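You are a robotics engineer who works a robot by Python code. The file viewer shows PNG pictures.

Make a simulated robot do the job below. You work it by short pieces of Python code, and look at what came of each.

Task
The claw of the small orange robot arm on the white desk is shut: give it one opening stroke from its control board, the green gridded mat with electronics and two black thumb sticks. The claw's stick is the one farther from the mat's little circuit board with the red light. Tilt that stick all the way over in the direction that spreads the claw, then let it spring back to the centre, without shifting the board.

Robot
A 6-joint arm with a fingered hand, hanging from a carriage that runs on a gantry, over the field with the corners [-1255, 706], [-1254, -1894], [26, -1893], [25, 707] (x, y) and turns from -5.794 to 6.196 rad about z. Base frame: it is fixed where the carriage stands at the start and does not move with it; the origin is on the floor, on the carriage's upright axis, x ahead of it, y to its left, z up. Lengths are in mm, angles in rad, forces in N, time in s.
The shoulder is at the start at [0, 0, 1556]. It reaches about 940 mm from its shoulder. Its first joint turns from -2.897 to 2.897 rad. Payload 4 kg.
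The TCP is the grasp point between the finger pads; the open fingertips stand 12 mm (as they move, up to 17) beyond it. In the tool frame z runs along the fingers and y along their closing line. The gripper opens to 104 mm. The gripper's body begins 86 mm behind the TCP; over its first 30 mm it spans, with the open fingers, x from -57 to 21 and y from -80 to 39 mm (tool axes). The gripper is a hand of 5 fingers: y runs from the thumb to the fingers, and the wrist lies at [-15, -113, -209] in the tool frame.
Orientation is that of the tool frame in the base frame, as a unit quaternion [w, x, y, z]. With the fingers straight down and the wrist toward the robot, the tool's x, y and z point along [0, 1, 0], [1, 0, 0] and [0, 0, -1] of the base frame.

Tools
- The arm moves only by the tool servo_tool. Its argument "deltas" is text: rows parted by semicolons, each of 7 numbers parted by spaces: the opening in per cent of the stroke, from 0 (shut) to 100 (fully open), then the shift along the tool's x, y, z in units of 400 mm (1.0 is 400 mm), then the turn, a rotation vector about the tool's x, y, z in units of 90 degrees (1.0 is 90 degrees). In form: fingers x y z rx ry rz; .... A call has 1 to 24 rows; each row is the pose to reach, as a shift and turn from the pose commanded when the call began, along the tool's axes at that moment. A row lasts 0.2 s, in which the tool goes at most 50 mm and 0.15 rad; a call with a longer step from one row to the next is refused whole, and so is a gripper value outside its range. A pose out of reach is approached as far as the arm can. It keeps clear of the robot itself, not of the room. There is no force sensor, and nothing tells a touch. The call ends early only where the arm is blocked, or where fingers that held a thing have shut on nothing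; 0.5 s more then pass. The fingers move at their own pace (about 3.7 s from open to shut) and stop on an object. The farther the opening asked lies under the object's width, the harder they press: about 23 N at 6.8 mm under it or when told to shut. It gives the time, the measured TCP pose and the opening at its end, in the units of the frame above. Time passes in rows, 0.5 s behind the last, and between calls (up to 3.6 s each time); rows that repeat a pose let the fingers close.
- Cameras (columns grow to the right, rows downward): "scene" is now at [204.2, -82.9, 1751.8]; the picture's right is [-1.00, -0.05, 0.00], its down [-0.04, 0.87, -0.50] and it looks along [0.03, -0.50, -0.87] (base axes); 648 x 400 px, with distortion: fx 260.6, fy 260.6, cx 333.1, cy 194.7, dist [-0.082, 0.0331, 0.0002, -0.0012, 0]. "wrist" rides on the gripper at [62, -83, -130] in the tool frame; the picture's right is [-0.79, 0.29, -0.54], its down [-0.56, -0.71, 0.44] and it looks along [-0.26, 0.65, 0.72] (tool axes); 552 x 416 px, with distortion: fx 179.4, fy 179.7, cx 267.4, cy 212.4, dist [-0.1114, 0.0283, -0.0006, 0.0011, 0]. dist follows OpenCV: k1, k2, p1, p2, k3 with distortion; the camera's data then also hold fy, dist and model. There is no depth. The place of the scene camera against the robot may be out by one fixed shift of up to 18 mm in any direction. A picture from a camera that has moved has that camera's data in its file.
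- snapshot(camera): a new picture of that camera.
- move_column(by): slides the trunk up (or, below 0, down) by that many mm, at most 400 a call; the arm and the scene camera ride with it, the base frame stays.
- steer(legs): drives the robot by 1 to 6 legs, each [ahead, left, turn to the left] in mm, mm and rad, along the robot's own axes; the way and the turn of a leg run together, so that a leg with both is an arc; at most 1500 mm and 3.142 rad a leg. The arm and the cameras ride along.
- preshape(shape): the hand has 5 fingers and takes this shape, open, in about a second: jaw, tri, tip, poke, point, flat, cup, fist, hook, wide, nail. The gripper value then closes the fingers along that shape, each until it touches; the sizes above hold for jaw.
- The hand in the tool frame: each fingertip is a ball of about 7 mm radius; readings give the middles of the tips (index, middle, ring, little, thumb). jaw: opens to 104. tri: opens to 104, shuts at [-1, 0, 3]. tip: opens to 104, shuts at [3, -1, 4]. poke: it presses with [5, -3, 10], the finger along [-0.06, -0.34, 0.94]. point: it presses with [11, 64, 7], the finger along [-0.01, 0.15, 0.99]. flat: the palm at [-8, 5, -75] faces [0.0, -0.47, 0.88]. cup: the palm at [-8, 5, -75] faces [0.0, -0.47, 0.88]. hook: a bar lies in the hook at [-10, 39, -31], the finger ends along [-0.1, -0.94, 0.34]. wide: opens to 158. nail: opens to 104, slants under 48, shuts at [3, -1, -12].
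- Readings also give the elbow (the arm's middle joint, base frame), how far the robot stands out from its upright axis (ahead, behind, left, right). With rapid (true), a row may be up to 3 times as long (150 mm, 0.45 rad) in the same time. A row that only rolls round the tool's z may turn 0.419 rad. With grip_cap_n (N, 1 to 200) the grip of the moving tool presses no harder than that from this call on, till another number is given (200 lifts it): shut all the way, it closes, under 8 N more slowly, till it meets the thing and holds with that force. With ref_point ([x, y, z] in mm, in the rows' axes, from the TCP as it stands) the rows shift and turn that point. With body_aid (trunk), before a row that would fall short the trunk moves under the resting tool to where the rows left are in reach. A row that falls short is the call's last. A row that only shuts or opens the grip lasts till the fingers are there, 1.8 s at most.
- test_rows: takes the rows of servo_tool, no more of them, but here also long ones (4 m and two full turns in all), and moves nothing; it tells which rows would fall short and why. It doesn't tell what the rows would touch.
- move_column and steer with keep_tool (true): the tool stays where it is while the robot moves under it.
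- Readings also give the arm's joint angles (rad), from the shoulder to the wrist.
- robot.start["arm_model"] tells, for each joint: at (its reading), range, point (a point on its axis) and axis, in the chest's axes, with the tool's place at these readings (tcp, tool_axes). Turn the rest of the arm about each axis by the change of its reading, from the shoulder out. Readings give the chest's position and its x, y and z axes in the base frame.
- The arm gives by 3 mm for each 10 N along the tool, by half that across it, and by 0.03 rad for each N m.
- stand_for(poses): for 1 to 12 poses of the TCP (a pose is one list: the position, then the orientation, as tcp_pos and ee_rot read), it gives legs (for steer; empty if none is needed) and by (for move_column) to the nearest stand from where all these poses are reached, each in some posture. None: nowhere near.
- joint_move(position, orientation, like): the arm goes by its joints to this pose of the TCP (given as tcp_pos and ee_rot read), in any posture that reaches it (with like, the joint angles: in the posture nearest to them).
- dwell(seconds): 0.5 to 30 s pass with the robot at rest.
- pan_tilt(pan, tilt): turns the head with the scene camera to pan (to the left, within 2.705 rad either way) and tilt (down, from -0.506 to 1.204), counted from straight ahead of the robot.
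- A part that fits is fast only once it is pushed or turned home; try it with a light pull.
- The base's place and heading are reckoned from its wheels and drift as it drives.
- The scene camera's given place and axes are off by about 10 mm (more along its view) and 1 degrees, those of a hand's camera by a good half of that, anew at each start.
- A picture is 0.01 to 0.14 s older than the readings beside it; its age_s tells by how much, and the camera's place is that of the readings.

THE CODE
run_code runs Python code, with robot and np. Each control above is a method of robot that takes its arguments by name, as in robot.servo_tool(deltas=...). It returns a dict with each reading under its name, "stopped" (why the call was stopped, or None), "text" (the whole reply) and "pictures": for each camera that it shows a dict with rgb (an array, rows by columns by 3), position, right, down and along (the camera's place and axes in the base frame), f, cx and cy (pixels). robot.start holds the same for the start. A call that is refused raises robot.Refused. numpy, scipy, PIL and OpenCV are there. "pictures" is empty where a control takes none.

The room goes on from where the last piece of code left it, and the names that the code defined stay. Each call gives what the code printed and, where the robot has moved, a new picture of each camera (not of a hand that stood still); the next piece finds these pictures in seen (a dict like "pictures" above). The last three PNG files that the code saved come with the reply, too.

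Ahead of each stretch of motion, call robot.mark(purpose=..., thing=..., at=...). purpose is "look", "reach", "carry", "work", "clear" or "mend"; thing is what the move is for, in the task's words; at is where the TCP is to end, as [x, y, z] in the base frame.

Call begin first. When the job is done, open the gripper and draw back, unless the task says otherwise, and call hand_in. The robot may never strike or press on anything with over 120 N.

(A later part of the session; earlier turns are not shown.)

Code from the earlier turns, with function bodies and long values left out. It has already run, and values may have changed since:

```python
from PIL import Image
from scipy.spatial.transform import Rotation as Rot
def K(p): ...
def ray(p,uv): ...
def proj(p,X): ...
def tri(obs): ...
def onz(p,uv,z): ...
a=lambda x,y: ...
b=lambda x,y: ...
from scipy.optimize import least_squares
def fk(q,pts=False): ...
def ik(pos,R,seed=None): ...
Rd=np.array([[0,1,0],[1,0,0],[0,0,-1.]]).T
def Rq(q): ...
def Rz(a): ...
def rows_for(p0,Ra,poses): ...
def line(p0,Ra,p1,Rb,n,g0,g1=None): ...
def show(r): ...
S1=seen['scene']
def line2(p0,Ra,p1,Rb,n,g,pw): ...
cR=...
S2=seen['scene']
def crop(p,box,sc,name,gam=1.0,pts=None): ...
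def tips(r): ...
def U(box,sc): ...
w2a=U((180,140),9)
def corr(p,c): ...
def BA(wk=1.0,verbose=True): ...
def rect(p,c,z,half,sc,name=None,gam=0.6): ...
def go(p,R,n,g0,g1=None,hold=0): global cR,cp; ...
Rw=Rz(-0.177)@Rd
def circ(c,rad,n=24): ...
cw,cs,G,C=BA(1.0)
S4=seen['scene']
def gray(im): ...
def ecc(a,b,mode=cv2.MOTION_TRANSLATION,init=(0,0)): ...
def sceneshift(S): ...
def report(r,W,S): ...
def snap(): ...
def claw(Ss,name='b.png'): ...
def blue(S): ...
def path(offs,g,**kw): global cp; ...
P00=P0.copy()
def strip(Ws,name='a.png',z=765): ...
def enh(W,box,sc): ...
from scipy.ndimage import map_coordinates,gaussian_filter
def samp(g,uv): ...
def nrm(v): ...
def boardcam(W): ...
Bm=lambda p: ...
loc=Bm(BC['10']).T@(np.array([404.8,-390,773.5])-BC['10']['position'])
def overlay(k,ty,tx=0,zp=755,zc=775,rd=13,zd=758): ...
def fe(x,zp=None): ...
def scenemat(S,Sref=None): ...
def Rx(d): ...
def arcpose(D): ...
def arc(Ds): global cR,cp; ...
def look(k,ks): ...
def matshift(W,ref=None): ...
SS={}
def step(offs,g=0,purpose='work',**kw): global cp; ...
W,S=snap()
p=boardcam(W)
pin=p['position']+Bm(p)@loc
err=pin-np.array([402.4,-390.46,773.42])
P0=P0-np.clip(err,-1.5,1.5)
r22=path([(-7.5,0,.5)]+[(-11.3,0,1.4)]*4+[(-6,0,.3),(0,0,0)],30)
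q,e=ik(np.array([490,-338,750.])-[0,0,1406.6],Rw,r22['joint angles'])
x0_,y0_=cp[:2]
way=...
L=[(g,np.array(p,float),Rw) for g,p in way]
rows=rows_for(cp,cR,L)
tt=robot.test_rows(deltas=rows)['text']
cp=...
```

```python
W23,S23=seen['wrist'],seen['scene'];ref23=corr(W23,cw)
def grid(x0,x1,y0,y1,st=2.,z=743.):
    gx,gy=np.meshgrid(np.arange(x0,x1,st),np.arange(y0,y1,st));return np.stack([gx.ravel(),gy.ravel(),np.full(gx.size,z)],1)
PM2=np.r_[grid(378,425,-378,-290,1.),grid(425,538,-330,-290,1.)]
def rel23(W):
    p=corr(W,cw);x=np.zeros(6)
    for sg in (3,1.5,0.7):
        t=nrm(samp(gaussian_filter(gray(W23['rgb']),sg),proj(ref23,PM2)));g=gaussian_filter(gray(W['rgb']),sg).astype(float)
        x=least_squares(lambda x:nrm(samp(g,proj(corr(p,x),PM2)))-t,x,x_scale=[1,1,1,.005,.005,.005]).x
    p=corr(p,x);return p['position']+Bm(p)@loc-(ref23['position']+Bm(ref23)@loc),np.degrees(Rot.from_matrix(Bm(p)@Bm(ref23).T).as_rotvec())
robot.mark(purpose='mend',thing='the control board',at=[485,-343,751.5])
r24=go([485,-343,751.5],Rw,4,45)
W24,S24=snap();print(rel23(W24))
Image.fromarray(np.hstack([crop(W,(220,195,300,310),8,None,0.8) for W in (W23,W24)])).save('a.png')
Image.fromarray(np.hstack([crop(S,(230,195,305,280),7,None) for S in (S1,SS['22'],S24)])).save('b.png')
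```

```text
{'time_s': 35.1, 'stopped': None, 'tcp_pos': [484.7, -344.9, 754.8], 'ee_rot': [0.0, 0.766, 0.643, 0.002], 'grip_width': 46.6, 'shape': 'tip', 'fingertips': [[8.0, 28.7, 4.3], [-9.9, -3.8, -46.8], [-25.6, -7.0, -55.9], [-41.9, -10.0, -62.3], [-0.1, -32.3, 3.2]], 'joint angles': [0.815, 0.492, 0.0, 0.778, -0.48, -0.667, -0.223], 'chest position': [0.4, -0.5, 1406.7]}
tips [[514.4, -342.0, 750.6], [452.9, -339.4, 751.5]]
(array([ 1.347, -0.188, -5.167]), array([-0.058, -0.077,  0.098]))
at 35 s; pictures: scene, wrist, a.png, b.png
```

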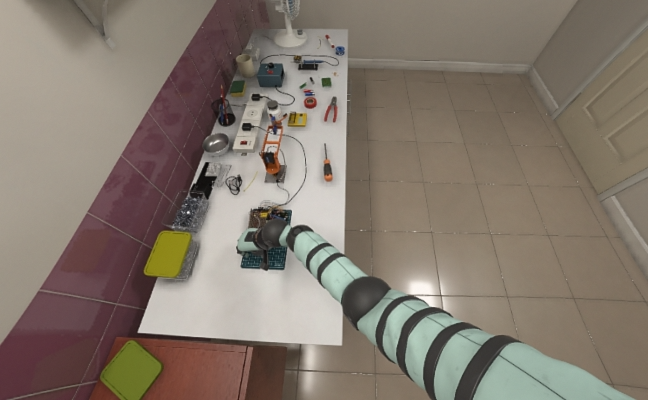

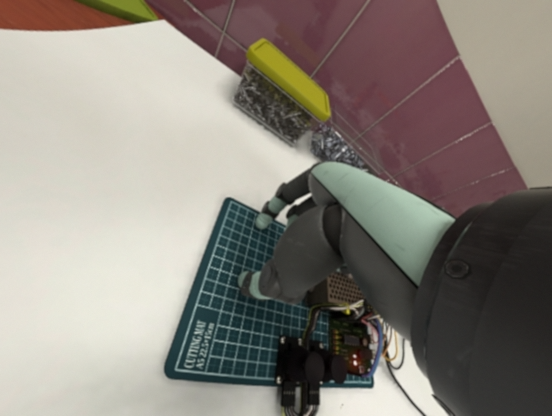

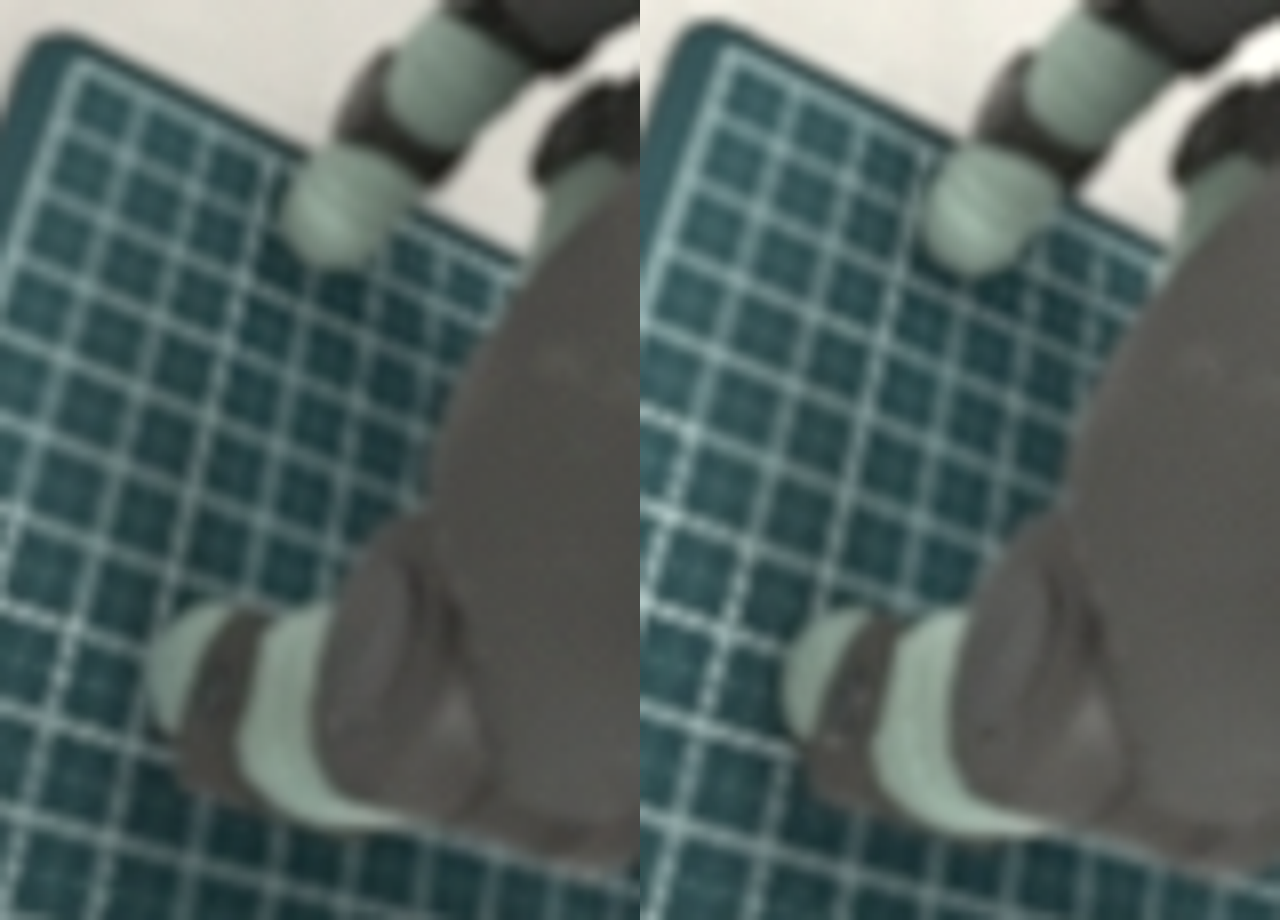

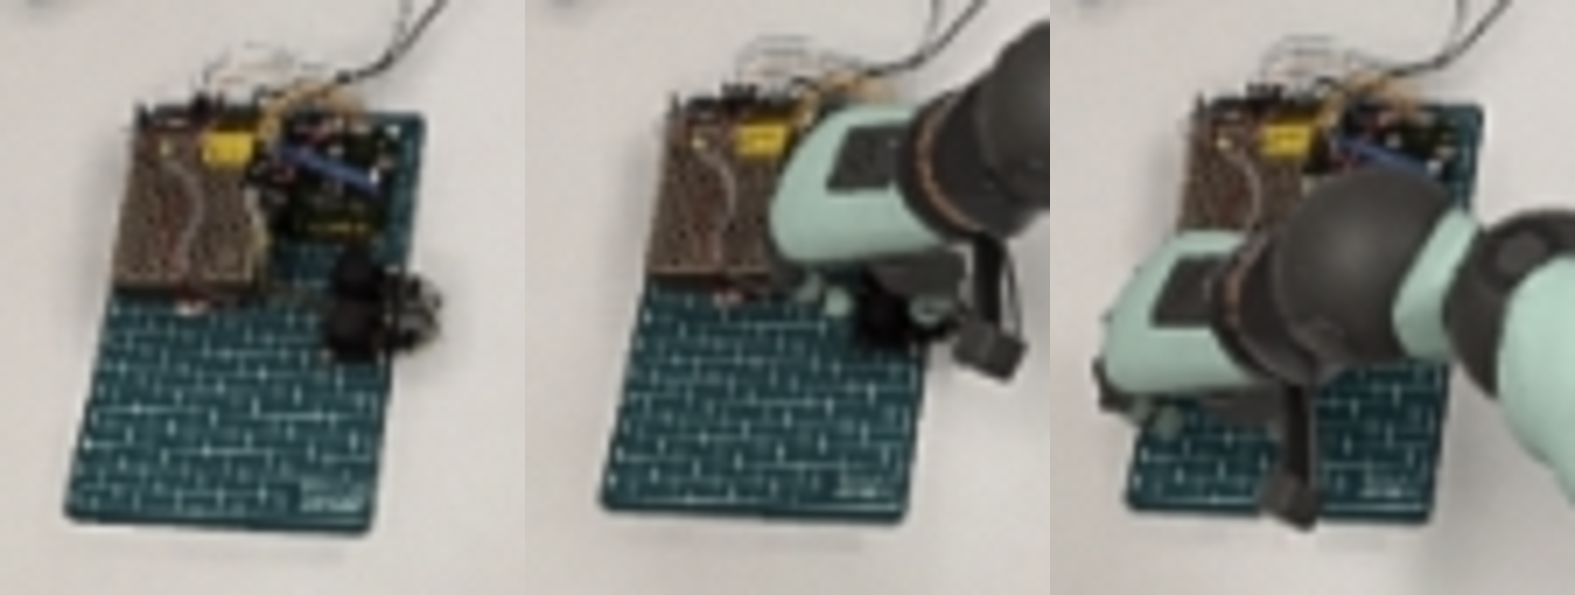

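```python
def scenemat2(S,P=None,Sref=None):
    Sref=S2 if Sref is None else Sref
    pa=corr(S4,cs)
    def al(P,full):
        ga=gaussian_filter(gray(Sref['rgb']),1.0).astype(float);gb=gaussian_filter(gray(S['rgb']),1.0).astype(float);t=nrm(samp(ga,proj(pa,P)));c=np.array([462,-404,0.])
        def f(x):
            Q=(P-c)@Rz(x[2]*full).T+c+[x[0],x[1],0];return np.r_[nrm(samp(gb,proj(pa,Q)))-t,x[2]*1e-3]
        x=least_squares(f,np.zeros(3),x_scale=[1,1,.01]).x;return np.r_[x[:2],np.degrees(x[2])]
    if P is None: P=np.r_[grid(372,425,-330,-280),grid(480,550,-318,-280),grid(450,555,-535,-480)]
    return al(P,1)-al(grid(620,800,-750,-250),0)
print('before',scenemat2(S24))
robot.mark(purpose='mend',thing='the control board',at=[490,-336,751.5])
r25=go([490,-336,751.5],Rw,5,45)
W25,S25=snap();print(rel23(W25),'mat',scenemat2(S25),blue(S25))
Image.fromarray(np.hstack([crop(S,(230,195,305,280),7,None) for S in (S1,S24,S25)])).save('b.png')
```

```text
before [-4.979 -5.613  0.182]
{'time_s': 36.6, 'stopped': None, 'tcp_pos': [492.4, -339.6, 755.1], 'ee_rot': [0.001, 0.766, 0.642, 0.003], 'grip_width': 44.0, 'shape': 'tip', 'fingertips': [[8.1, 29.2, 4.8], [-9.9, -3.8, -46.8], [-25.6, -7.0, -55.9], [-41.9, -10.0, -62.3], [-0.4, -29.9, 3.4]], 'joint angles': [0.798, 0.489, 0.0, 0.785, -0.466, -0.663, -0.215], 'chest position': [0.3, -0.9, 1406.7]}
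tips [[522.6, -336.7, 750.5], [462.9, -334.8, 751.5]]
(array([ 6.952,  4.41 , -5.094]), array([-0.07 , -0.103, -0.032])) mat [-5.3   -5.652  0.06 ] (np.float64(272.67), np.float64(118.18))
at 37 s; pictures: scene, wrist, b.png
```

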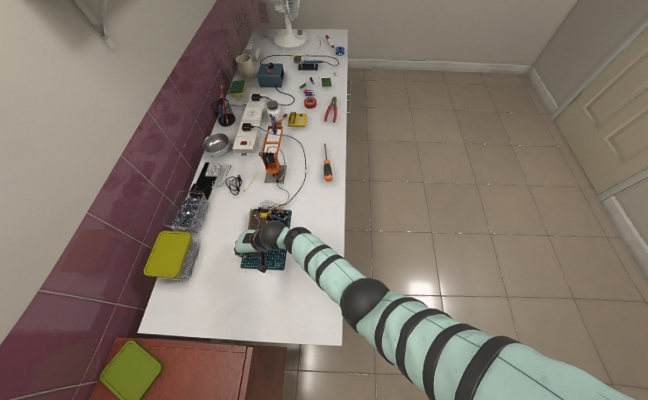

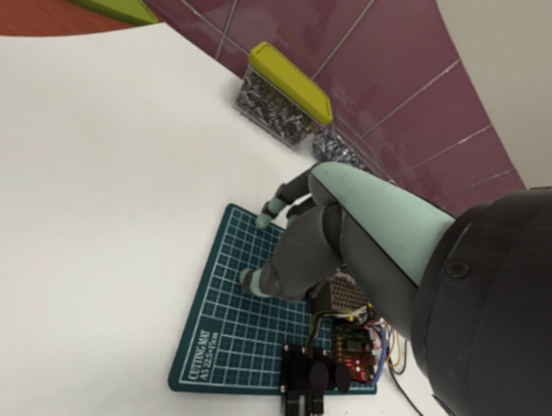

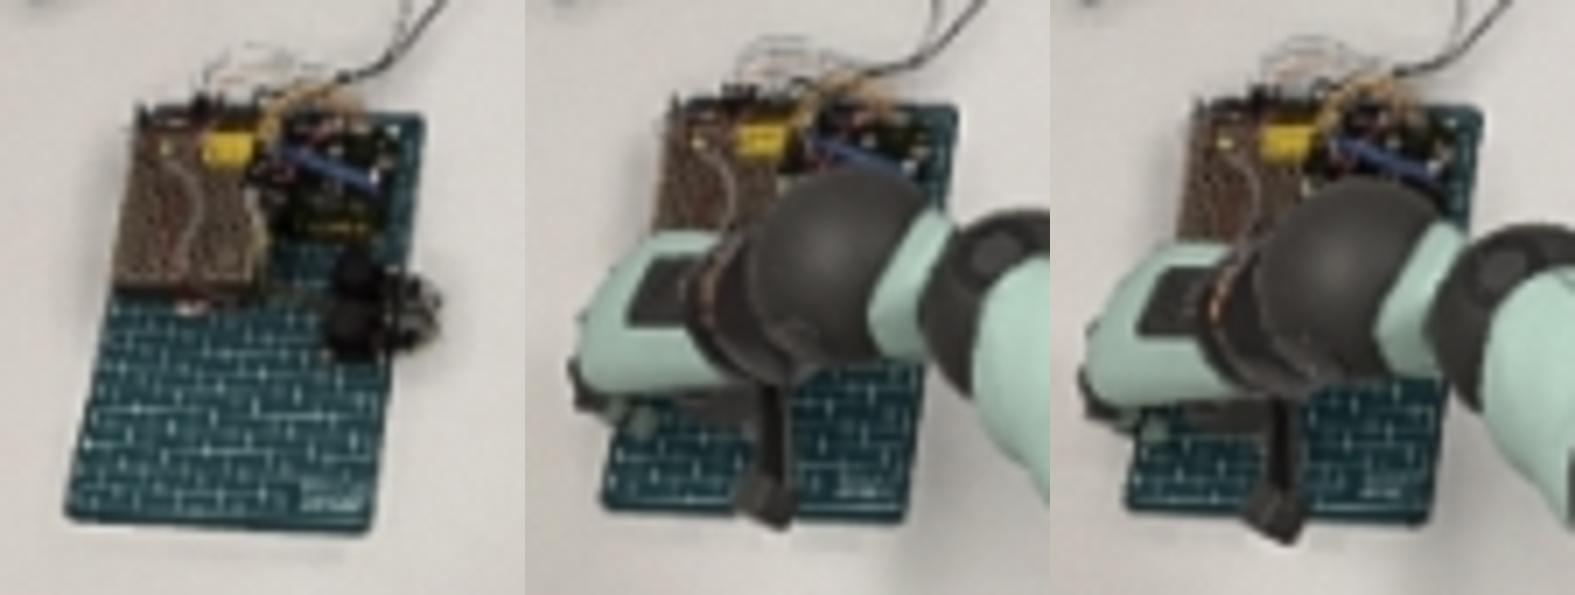

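```python
crop(W25,(275,265,415,416),7,'a.png',0.6)
C25=corr(W25,cw)
for n,v in (('blk +x+y',(352,70)),('blk -x+y',(352,380)),('blk +x-y',(775,205)),('yel',(660,300)),('yel2',(750,410))): print(n,onz(C['W2'],w2a(*v),774))
im=rect(C['W2'],(470,-450),774,85,6,gam=0.6);Image.fromarray(im).save('b.png')
crop(W25,(160,360,290,410),10,'c.png',0.7)
```

```text
blk +x+y [ 526.2 -405.3  774. ]
blk -x+y [ 453.3 -406.3  774. ]
blk +x-y [ 529.1 -502.3  774. ]
yel [ 491.4 -469.7  774. ]
yel2 [ 469.8 -488.1  774. ]
at 37 s; pictures: a.png, b.png, c.png
```

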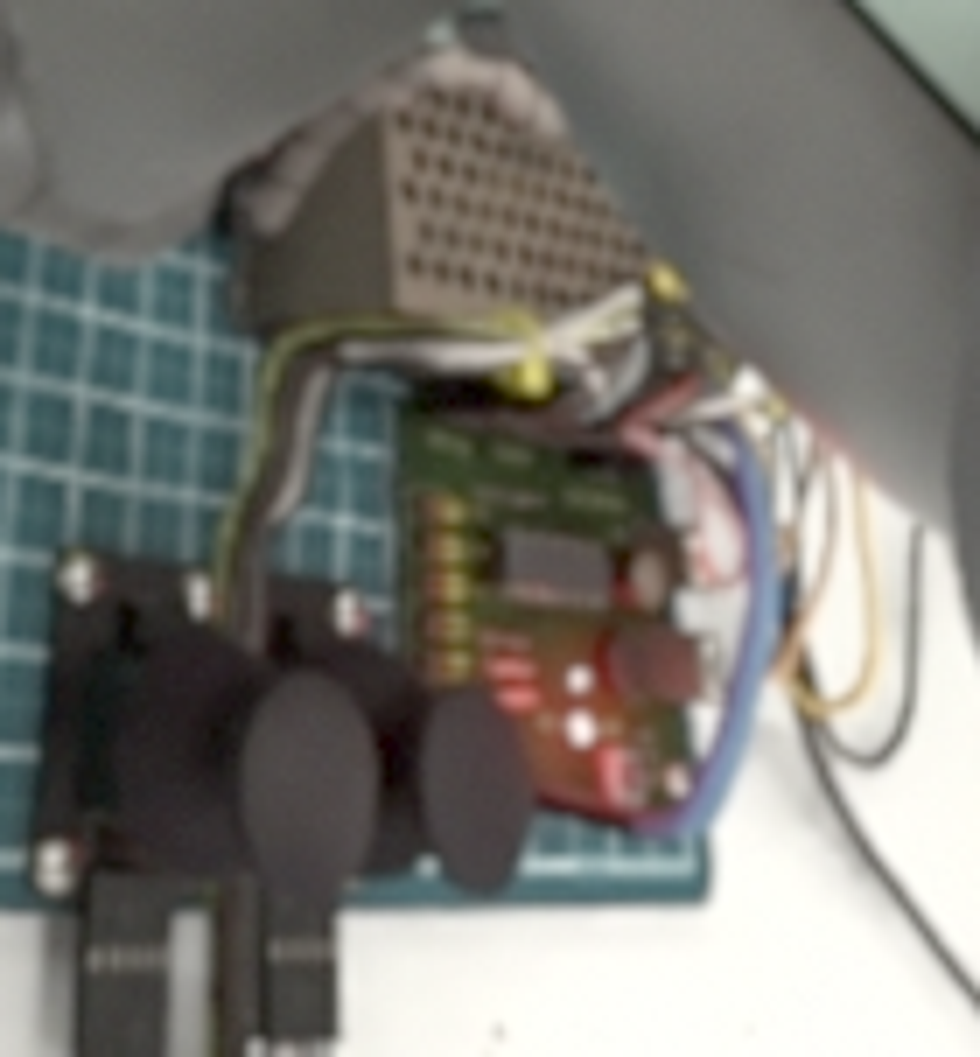

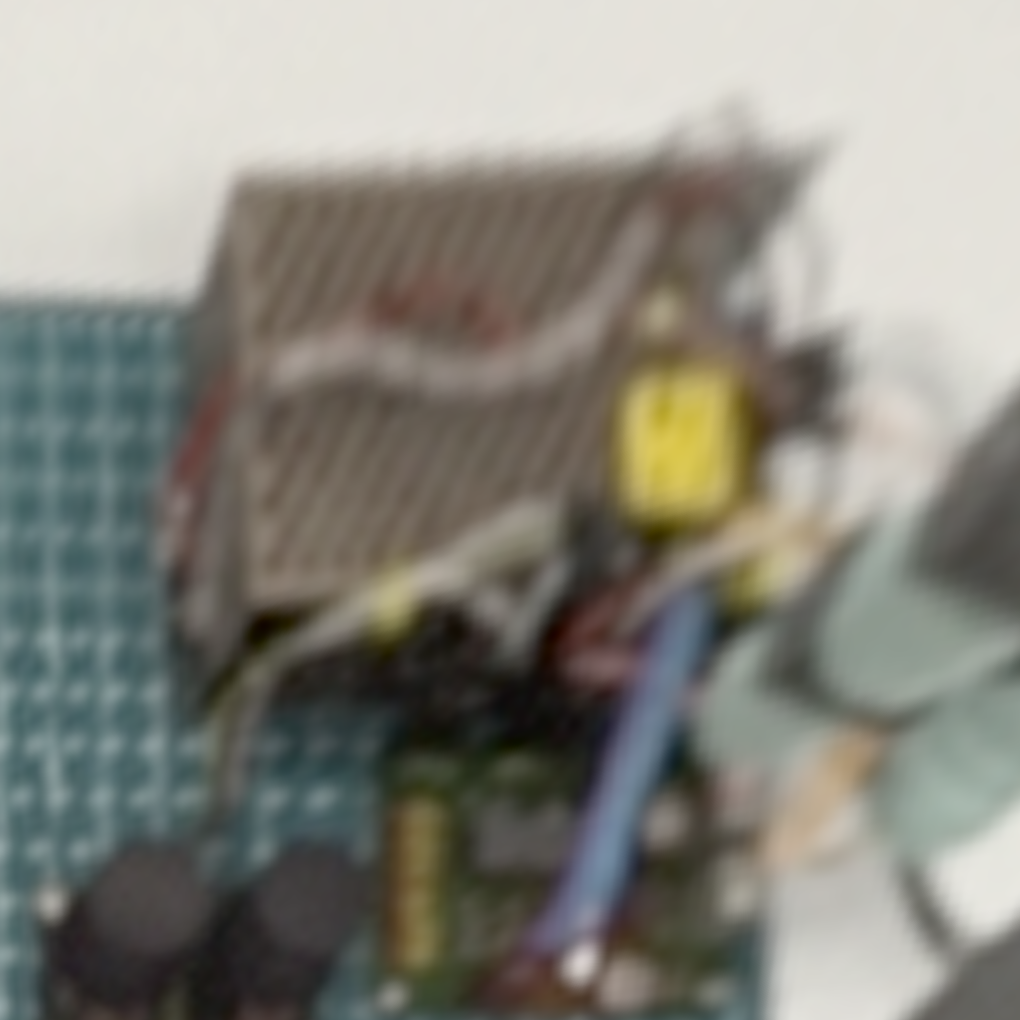

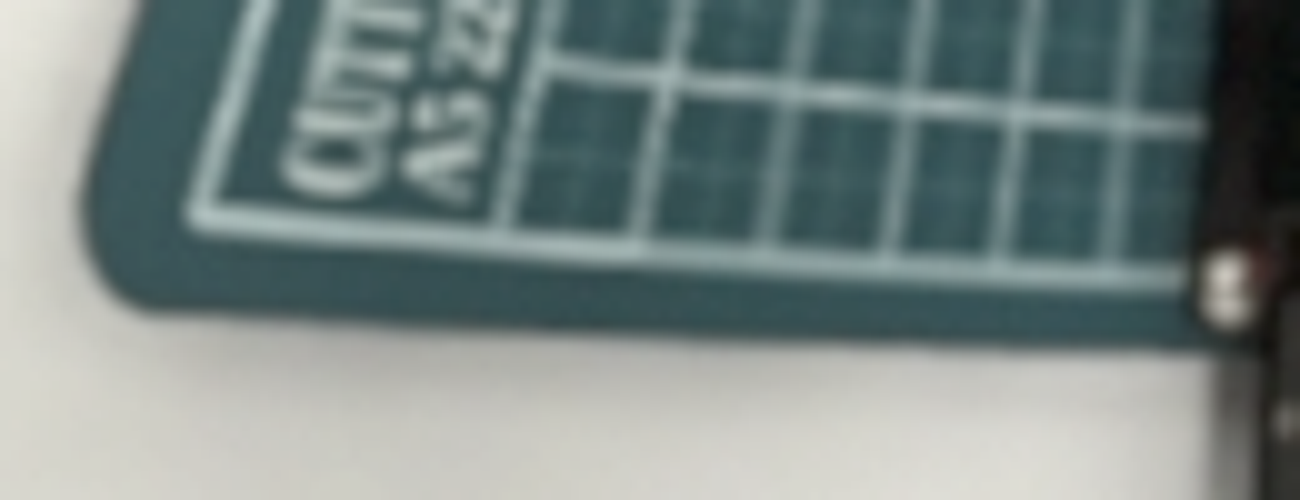

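```python
way=[(45,(490.5,-337,757)),(52,(490,-340,770)),(60,(489,-350,784)),(68,(488,-368,794)),(76,(487,-390,799)),(82,(486,-410,799)),(88,(486,-421,794)),(88,(486,-424,787)),(88,(486,-424,780)),(88,(486,-424,775))]
L=[(g,np.array(p,float),Rw) for g,p in way];rows=rows_for(cp,cR,L)
tt=robot.test_rows(deltas=rows)['text'];print(tt)
if 'every row' in tt:
    robot.mark(purpose='mend',thing='the control board',at=[486,-424,775])
    r26=robot.servo_tool(deltas=rows);cp=L[-1][1];show(r26);print(tips(r26)[[0,4]])
    W26,S26=snap();crop(W26,(190,150,330,380),5,'a.png',0.6);print(blue(S26))
```

```text
would fall short: row 10 (row 10: the arm is stretched; short by 5.0 mm and 0.0 rad; the last pose is in reach with the trunk moved by -100.0 mm; with body_aid the robot looks for a place from which the rows are in reach)
fingertips at the last pose, as now bent (base frame): [[516.0, -421.0, 770.0], [480.0, -433.0, 822.0], [474.0, -449.0, 831.0], [468.0, -464.0, 837.0], [456.0, -419.0, 772.0]]
at 37 s; pictures: scene, wrist
```

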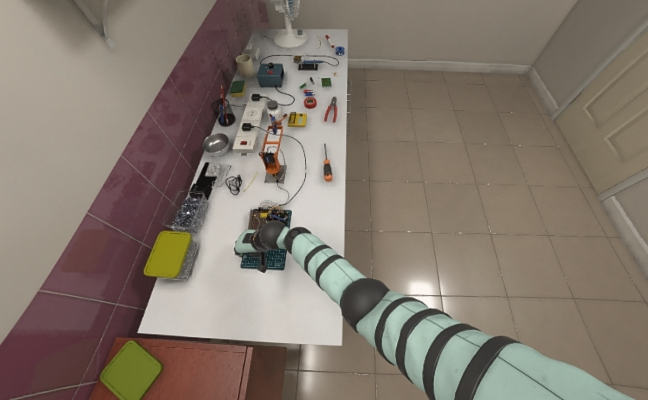

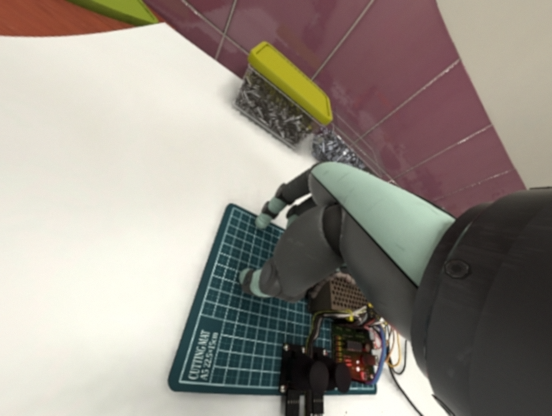

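```python
L=[(g,np.array(p,float),Rx(-min(10,1.5*i))@Rw) for i,(g,p) in enumerate(way)];L[-1]=(88,np.array([486,-423.5,775.5]),L[-1][2]);rows=rows_for(cp,cR,L)
tt=robot.test_rows(deltas=rows)['text'];print(tt)
if 'every row' in tt:
    robot.mark(purpose='mend',thing='the control board',at=[486,-423.5,775.5])
    r26=robot.servo_tool(deltas=rows);cp,cR=L[-1][1],L[-1][2];show(r26);print(tips(r26)[[0,4]])
    W26,S26=snap();crop(W26,(190,150,330,380),5,'a.png',0.6);print(blue(S26))
```

```text
every row is in reach
fingertips at the last pose, as now bent (base frame): [[516.0, -422.0, 770.0], [480.0, -425.0, 823.0], [474.0, -438.0, 835.0], [468.0, -452.0, 843.0], [456.0, -419.0, 772.0]]
{'time_s': 39.0, 'stopped': None, 'tcp_pos': [485.0, -423.1, 773.8], 'ee_rot': [0.064, 0.764, 0.64, -0.054], 'grip_width': 92.3, 'shape': 'tip', 'fingertips': [[9.6, 52.0, 3.6], [-9.9, -3.8, -46.8], [-25.6, -7.0, -55.9], [-41.9, -10.0, -62.3], [-0.4, -53.4, 3.4]], 'joint angles': [0.853, 0.59, 0.0, 0.667, -0.358, -0.59, -0.431], 'chest position': [0.1, -0.5, 1406.6]}
[[ 537.875 -423.371  770.163]
 [ 432.354 -414.825  768.983]]
(np.float64(272.63), np.float64(117.89))
at 39 s; pictures: scene, wrist, a.png
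```

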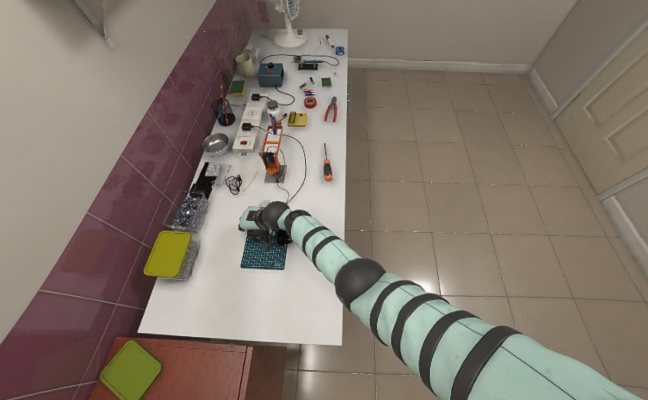

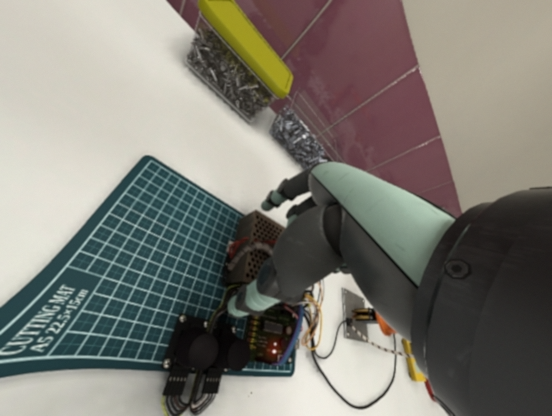

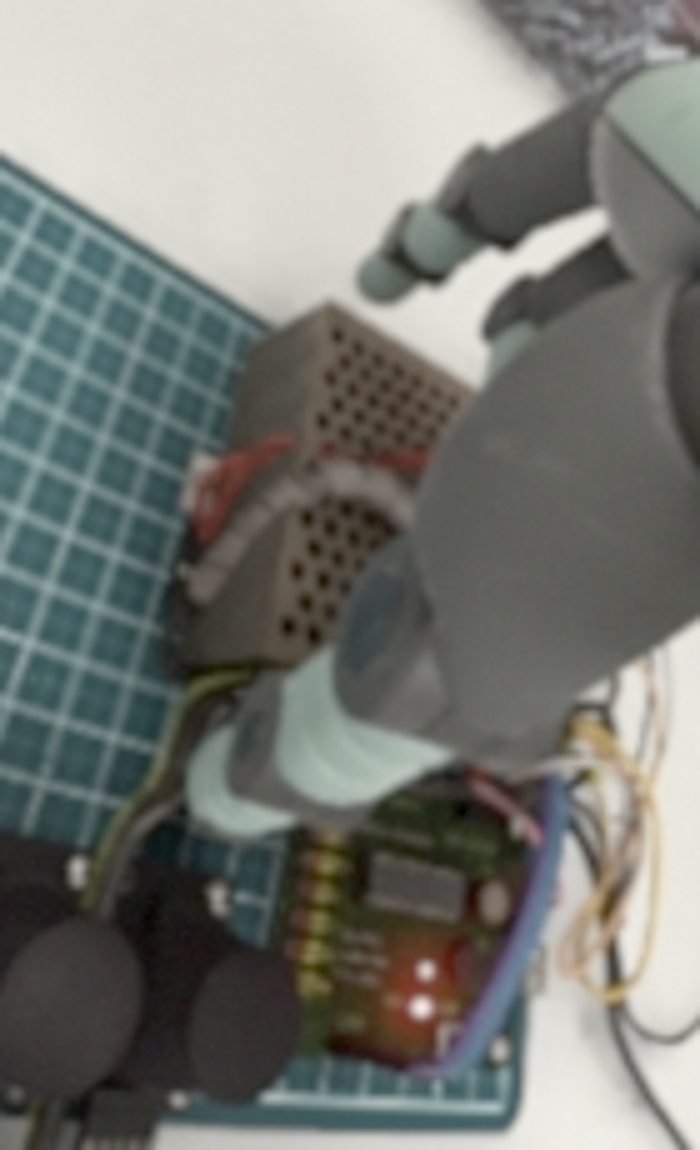

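```python
PS=np.r_[grid(372,555,-350,-280)]
print('before',scenemat2(S26,PS,S4),scenemat2(SS['22'],PS,S4))
robot.mark(purpose='mend',thing='the control board',at=(cp+[0,-2,0]).tolist())
L=[(84,cp+[0,-2,0],cR),(60,cp+[0,-2,0],cR)]
r27=robot.servo_tool(deltas=rows_for(cp,cR,L),grip_cap_n=5);cp=L[-1][1];show(r27);print(tips(r27)[[0,4]])
W27,S27=snap();crop(W27,(190,150,330,380),5,'a.png',0.6);print('mat',scenemat2(S27,PS,S4))
```

```text
before [-4.051 -5.779  0.427] [-3.327 -5.124  0.348]
{'time_s': 40.5, 'stopped': None, 'tcp_pos': [485.4, -425.1, 775.0], 'ee_rot': [0.064, 0.764, 0.64, -0.054], 'grip_width': 69.8, 'shape': 'tip', 'fingertips': [[9.0, 41.0, 4.0], [-9.3, -3.9, -50.3], [-25.4, -7.0, -59.8], [-41.8, -9.7, -64.6], [0.0, -42.5, 2.8]], 'joint angles': [0.855, 0.597, 0.0, 0.656, -0.356, -0.586, -0.433], 'chest position': [0.3, -0.4, 1406.6]}
[[ 527.34  -424.118  770.752]
 [ 443.556 -418.221  771.021]]
mat [-5.78  -6.363  0.823]
at 40 s; pictures: scene, wrist, a.png
```

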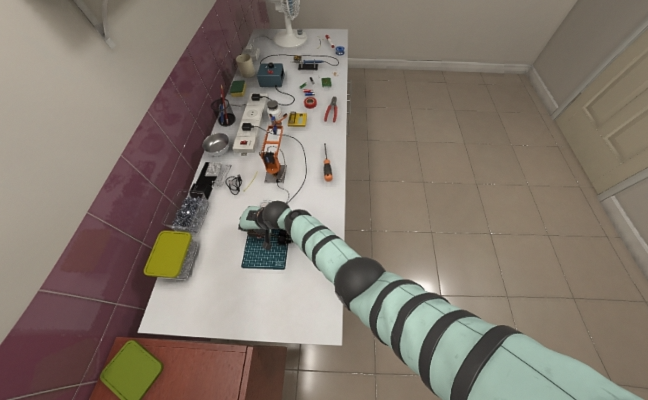

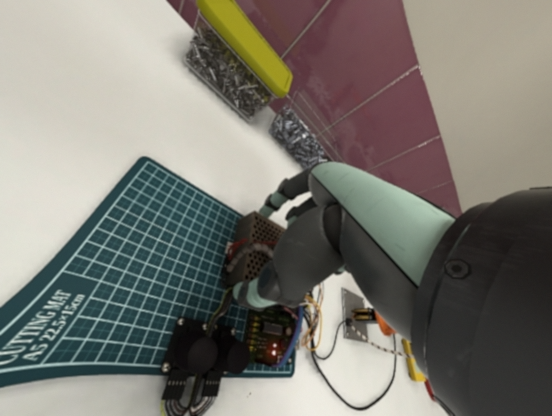

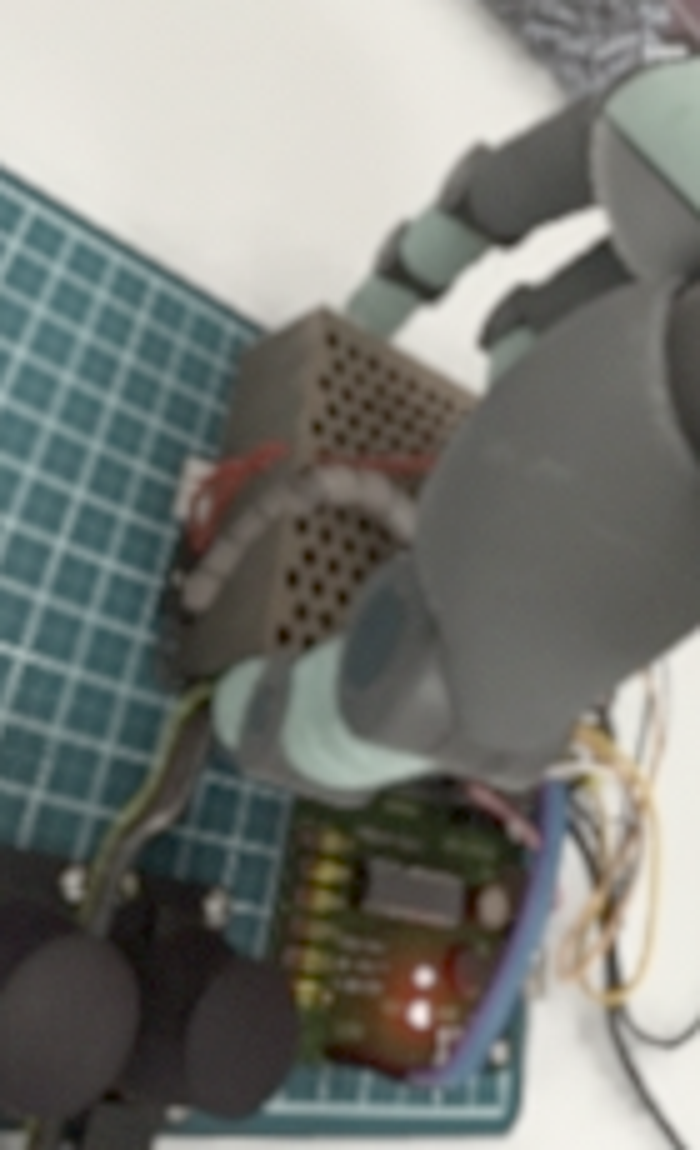

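```python
tg=cp+[5.9,6.8,0.3]
robot.mark(purpose='mend',thing='the control board',at=tg.tolist())
r28=go(tg,Rz(np.radians(-0.5))@cR,5,60)
W28,S28=snap();print('mat',scenemat2(S28,PS,S4),blue(S28))
Image.fromarray(np.hstack([crop(S,(230,195,305,280),7,None) for S in (S1,S27,S28)])).save('b.png')
```

```text
{'time_s': 42.0, 'stopped': None, 'tcp_pos': [492.5, -420.3, 774.8], 'ee_rot': [0.068, 0.767, 0.636, -0.056], 'grip_width': 68.9, 'shape': 'tip', 'fingertips': [[9.0, 41.0, 4.0], [-9.7, -3.9, -56.8], [-26.9, -6.3, -63.7], [-41.4, -9.4, -68.7], [-0.3, -43.3, 2.9]], 'joint angles': [0.831, 0.585, 0.0, 0.679, -0.328, -0.588, -0.428], 'chest position': [0.2, -0.4, 1406.6]}
tips [[534.5, -419.8, 770.7], [449.9, -413.2, 770.6]]
mat [-0.865 -2.007  1.389] (np.float64(272.59), np.float64(117.89))
at 42 s; pictures: scene, wrist, b.png
```

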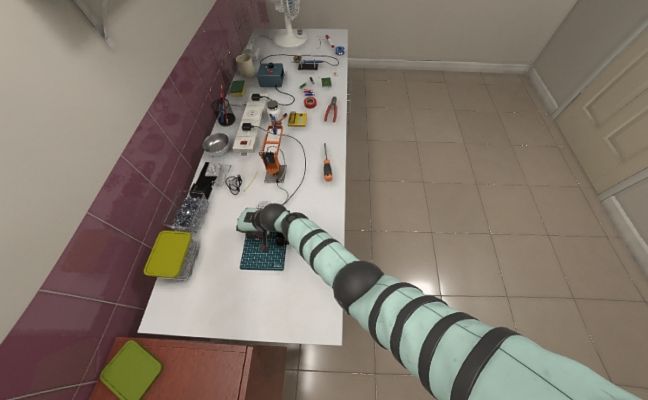

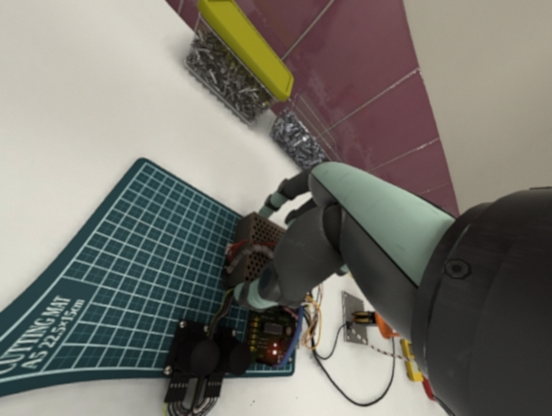

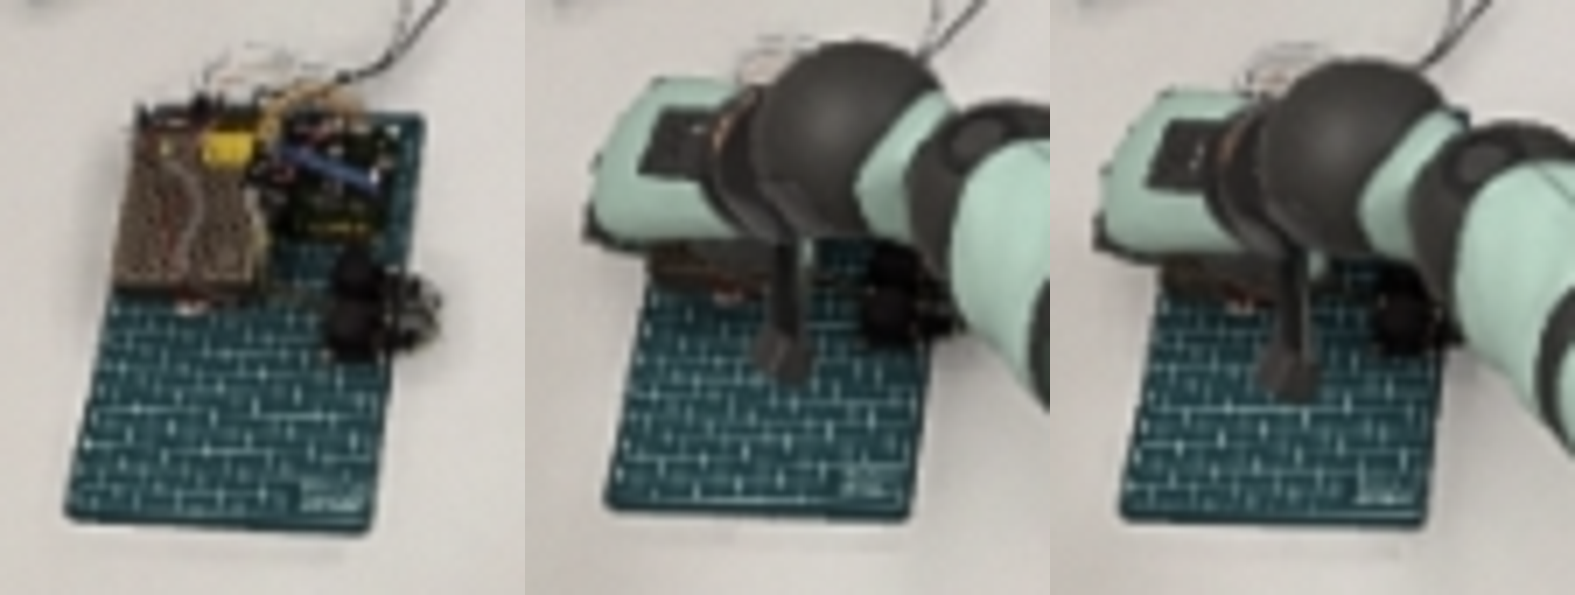

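```python
tg=cp+[0.6,1.5,0]
robot.mark(purpose='mend',thing='the control board',at=tg.tolist())
r29=go(tg,Rz(np.radians(-1.4))@cR,3,60)
W29,S29=snap();m=scenemat2(S29,PS,S4);print('mat',m,blue(S29))
if np.hypot(*m[:2])<1.8:
    robot.mark(purpose='clear',thing='the control board',at=cp.tolist())
    r30=robot.servo_tool(deltas=rows_for(cp,cR,[(84,cp,cR)]));show(r30)
    W30,S30=snap();print('mat',scenemat2(S30,PS,S4))
```

```text
{'time_s': 42.7, 'stopped': None, 'tcp_pos': [491.1, -417.9, 776.7], 'ee_rot': [0.065, 0.773, 0.629, -0.056], 'grip_width': 68.2, 'shape': 'tip', 'fingertips': [[9.0, 41.0, 4.0], [-10.3, -2.8, -57.4], [-27.5, -4.7, -64.0], [-43.0, -8.1, -68.7], [-1.0, -41.8, 3.2]], 'joint angles': [0.824, 0.574, 0.0, 0.7, -0.314, -0.599, -0.408], 'chest position': [0.1, -0.3, 1406.7]}
tips [[533.1, -418.1, 772.5], [450.0, -411.0, 772.5]]
mat [-0.956  0.433  0.251] (np.float64(272.57), np.float64(117.83))
{'time_s': 44.4, 'stopped': None, 'tcp_pos': [491.2, -418.1, 776.7], 'ee_rot': [0.065, 0.773, 0.628, -0.057], 'grip_width': 86.3, 'shape': 'tip', 'fingertips': [[9.8, 49.9, 4.0], [-9.9, -4.5, -46.3], [-25.9, -7.1, -55.8], [-41.7, -10.1, -61.3], [-0.8, -52.0, 3.2]], 'joint angles': [0.824, 0.572, 0.0, 0.702, -0.311, -0.599, -0.408], 'chest position': [0.2, -0.5, 1406.6]}
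mat [-0.956  0.604  0.228]
at 44 s; pictures: scene, wrist
```

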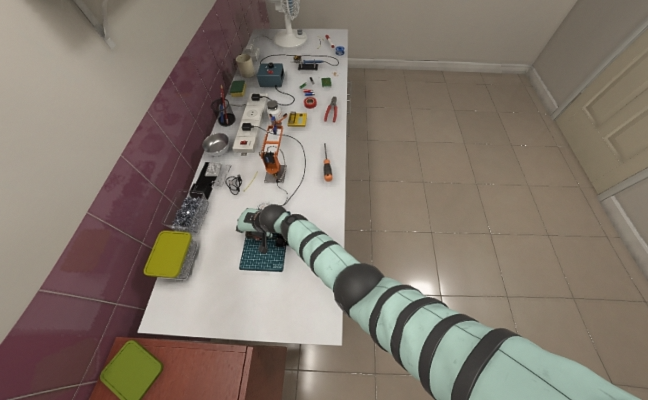

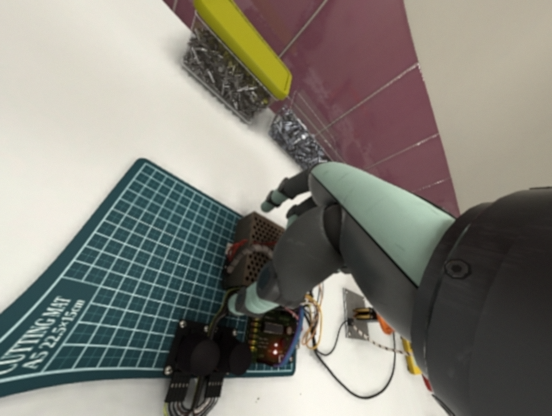

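```python
end=np.array([330,-420,890.]);Re=Rz(-0.5)@Rd;rv=Rot.from_matrix(cR.T@Re).as_rotvec();L=[]
B0,B1,B2,B3=cp,cp+[0,0,70],cp+[-20,0,110],end
for i in range(1,10):
    t=i/9;u=0.5*t+0.5*(3*t*t-2*t**3)
    L.append((min(100,84+3*(i-1)),(1-u)**3*B0+3*u*(1-u)**2*B1+3*u*u*(1-u)*B2+u**3*B3,cR@Rot.from_rotvec(rv*u*u).as_matrix()))
rows=rows_for(cp,cR,L);tt=robot.test_rows(deltas=rows)['text'];print(tt)
if 'every row' in tt:
    robot.mark(purpose='clear',thing='the control board',at=end.tolist())
    r31=robot.servo_tool(deltas=rows,grip_cap_n=200);cp,cR=end,Re;show(r31)
    W31,S31=snap();print('mat',scenemat(S31),scenemat2(S31,PS,S4),blue(S31))
    Image.fromarray(np.hstack([crop(S,(215,95,335,280),5,None) for S in (S1,S31)])).save('a.png')
    crop(W31,(170,150,290,270),7,'b.png',0.6)
```

```text
every row is in reach
fingertips at the last pose, as now bent (base frame): [[378.0, -435.0, 886.0], [321.0, -427.0, 937.0], [311.0, -440.0, 946.0], [300.0, -452.0, 952.0], [284.0, -395.0, 887.0]]
{'time_s': 46.6, 'stopped': None, 'tcp_pos': [328.5, -420.6, 889.3], 'ee_rot': [0.002, 0.859, 0.511, 0.002], 'grip_width': 103.7, 'shape': 'tip', 'fingertips': [[10.7, 57.1, 3.0], [-9.9, -4.5, -46.3], [-25.9, -7.1, -55.8], [-41.7, -10.1, -61.3], [0.5, -60.0, 2.0]], 'joint angles': [1.199, 0.302, 0.0, 1.536, -1.033, -1.094, 0.387], 'chest position': [0.4, -0.4, 1406.6]}
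mat [0.311 1.01  0.185] [0.9   1.08  0.574] (np.float64(272.65), np.float64(117.87))
at 47 s; pictures: scene, wrist, a.png, b.png
```

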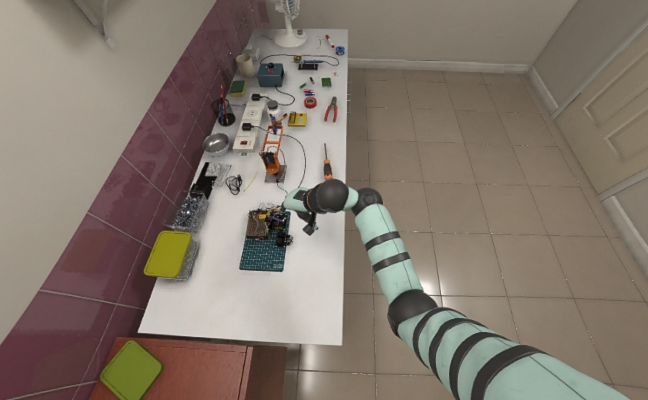

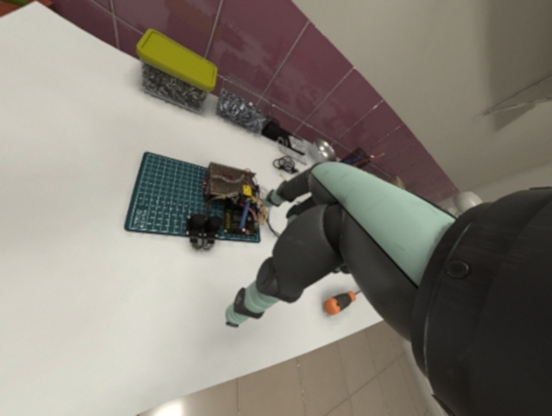

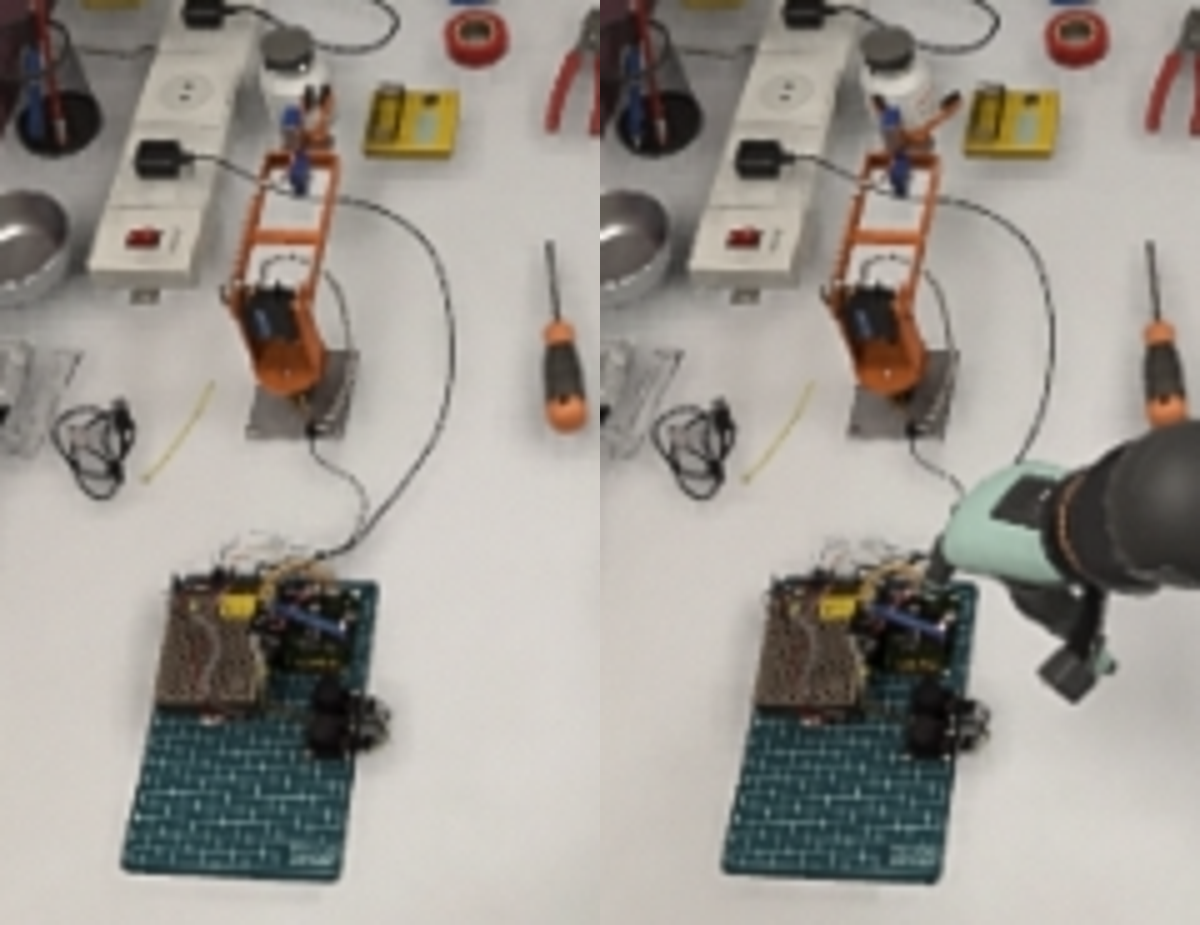

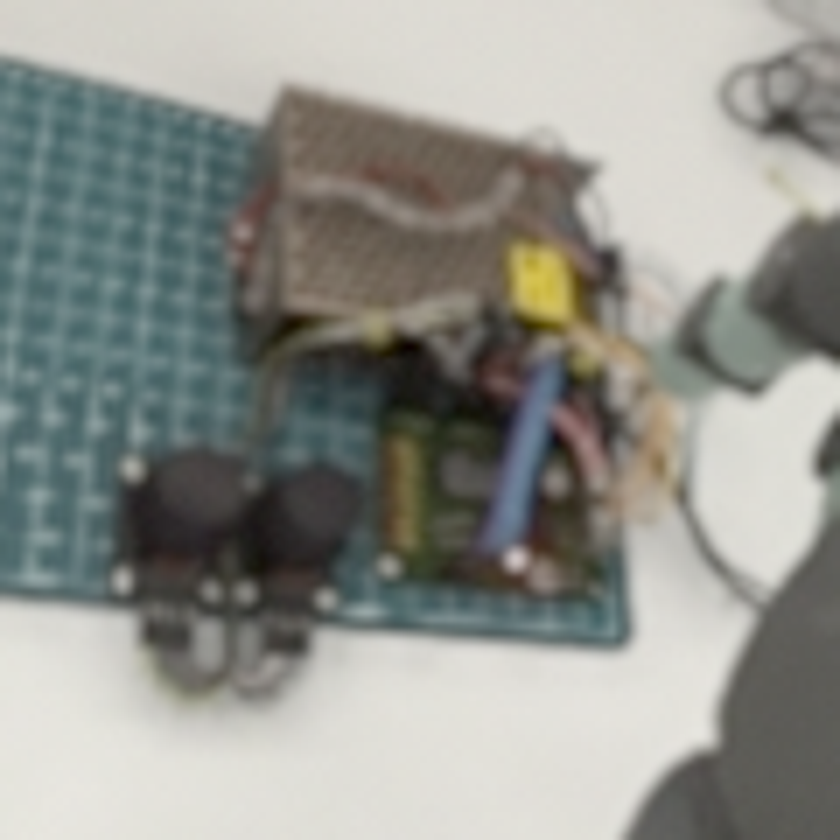

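Request:
hand_in()

```text
Handed in.
```

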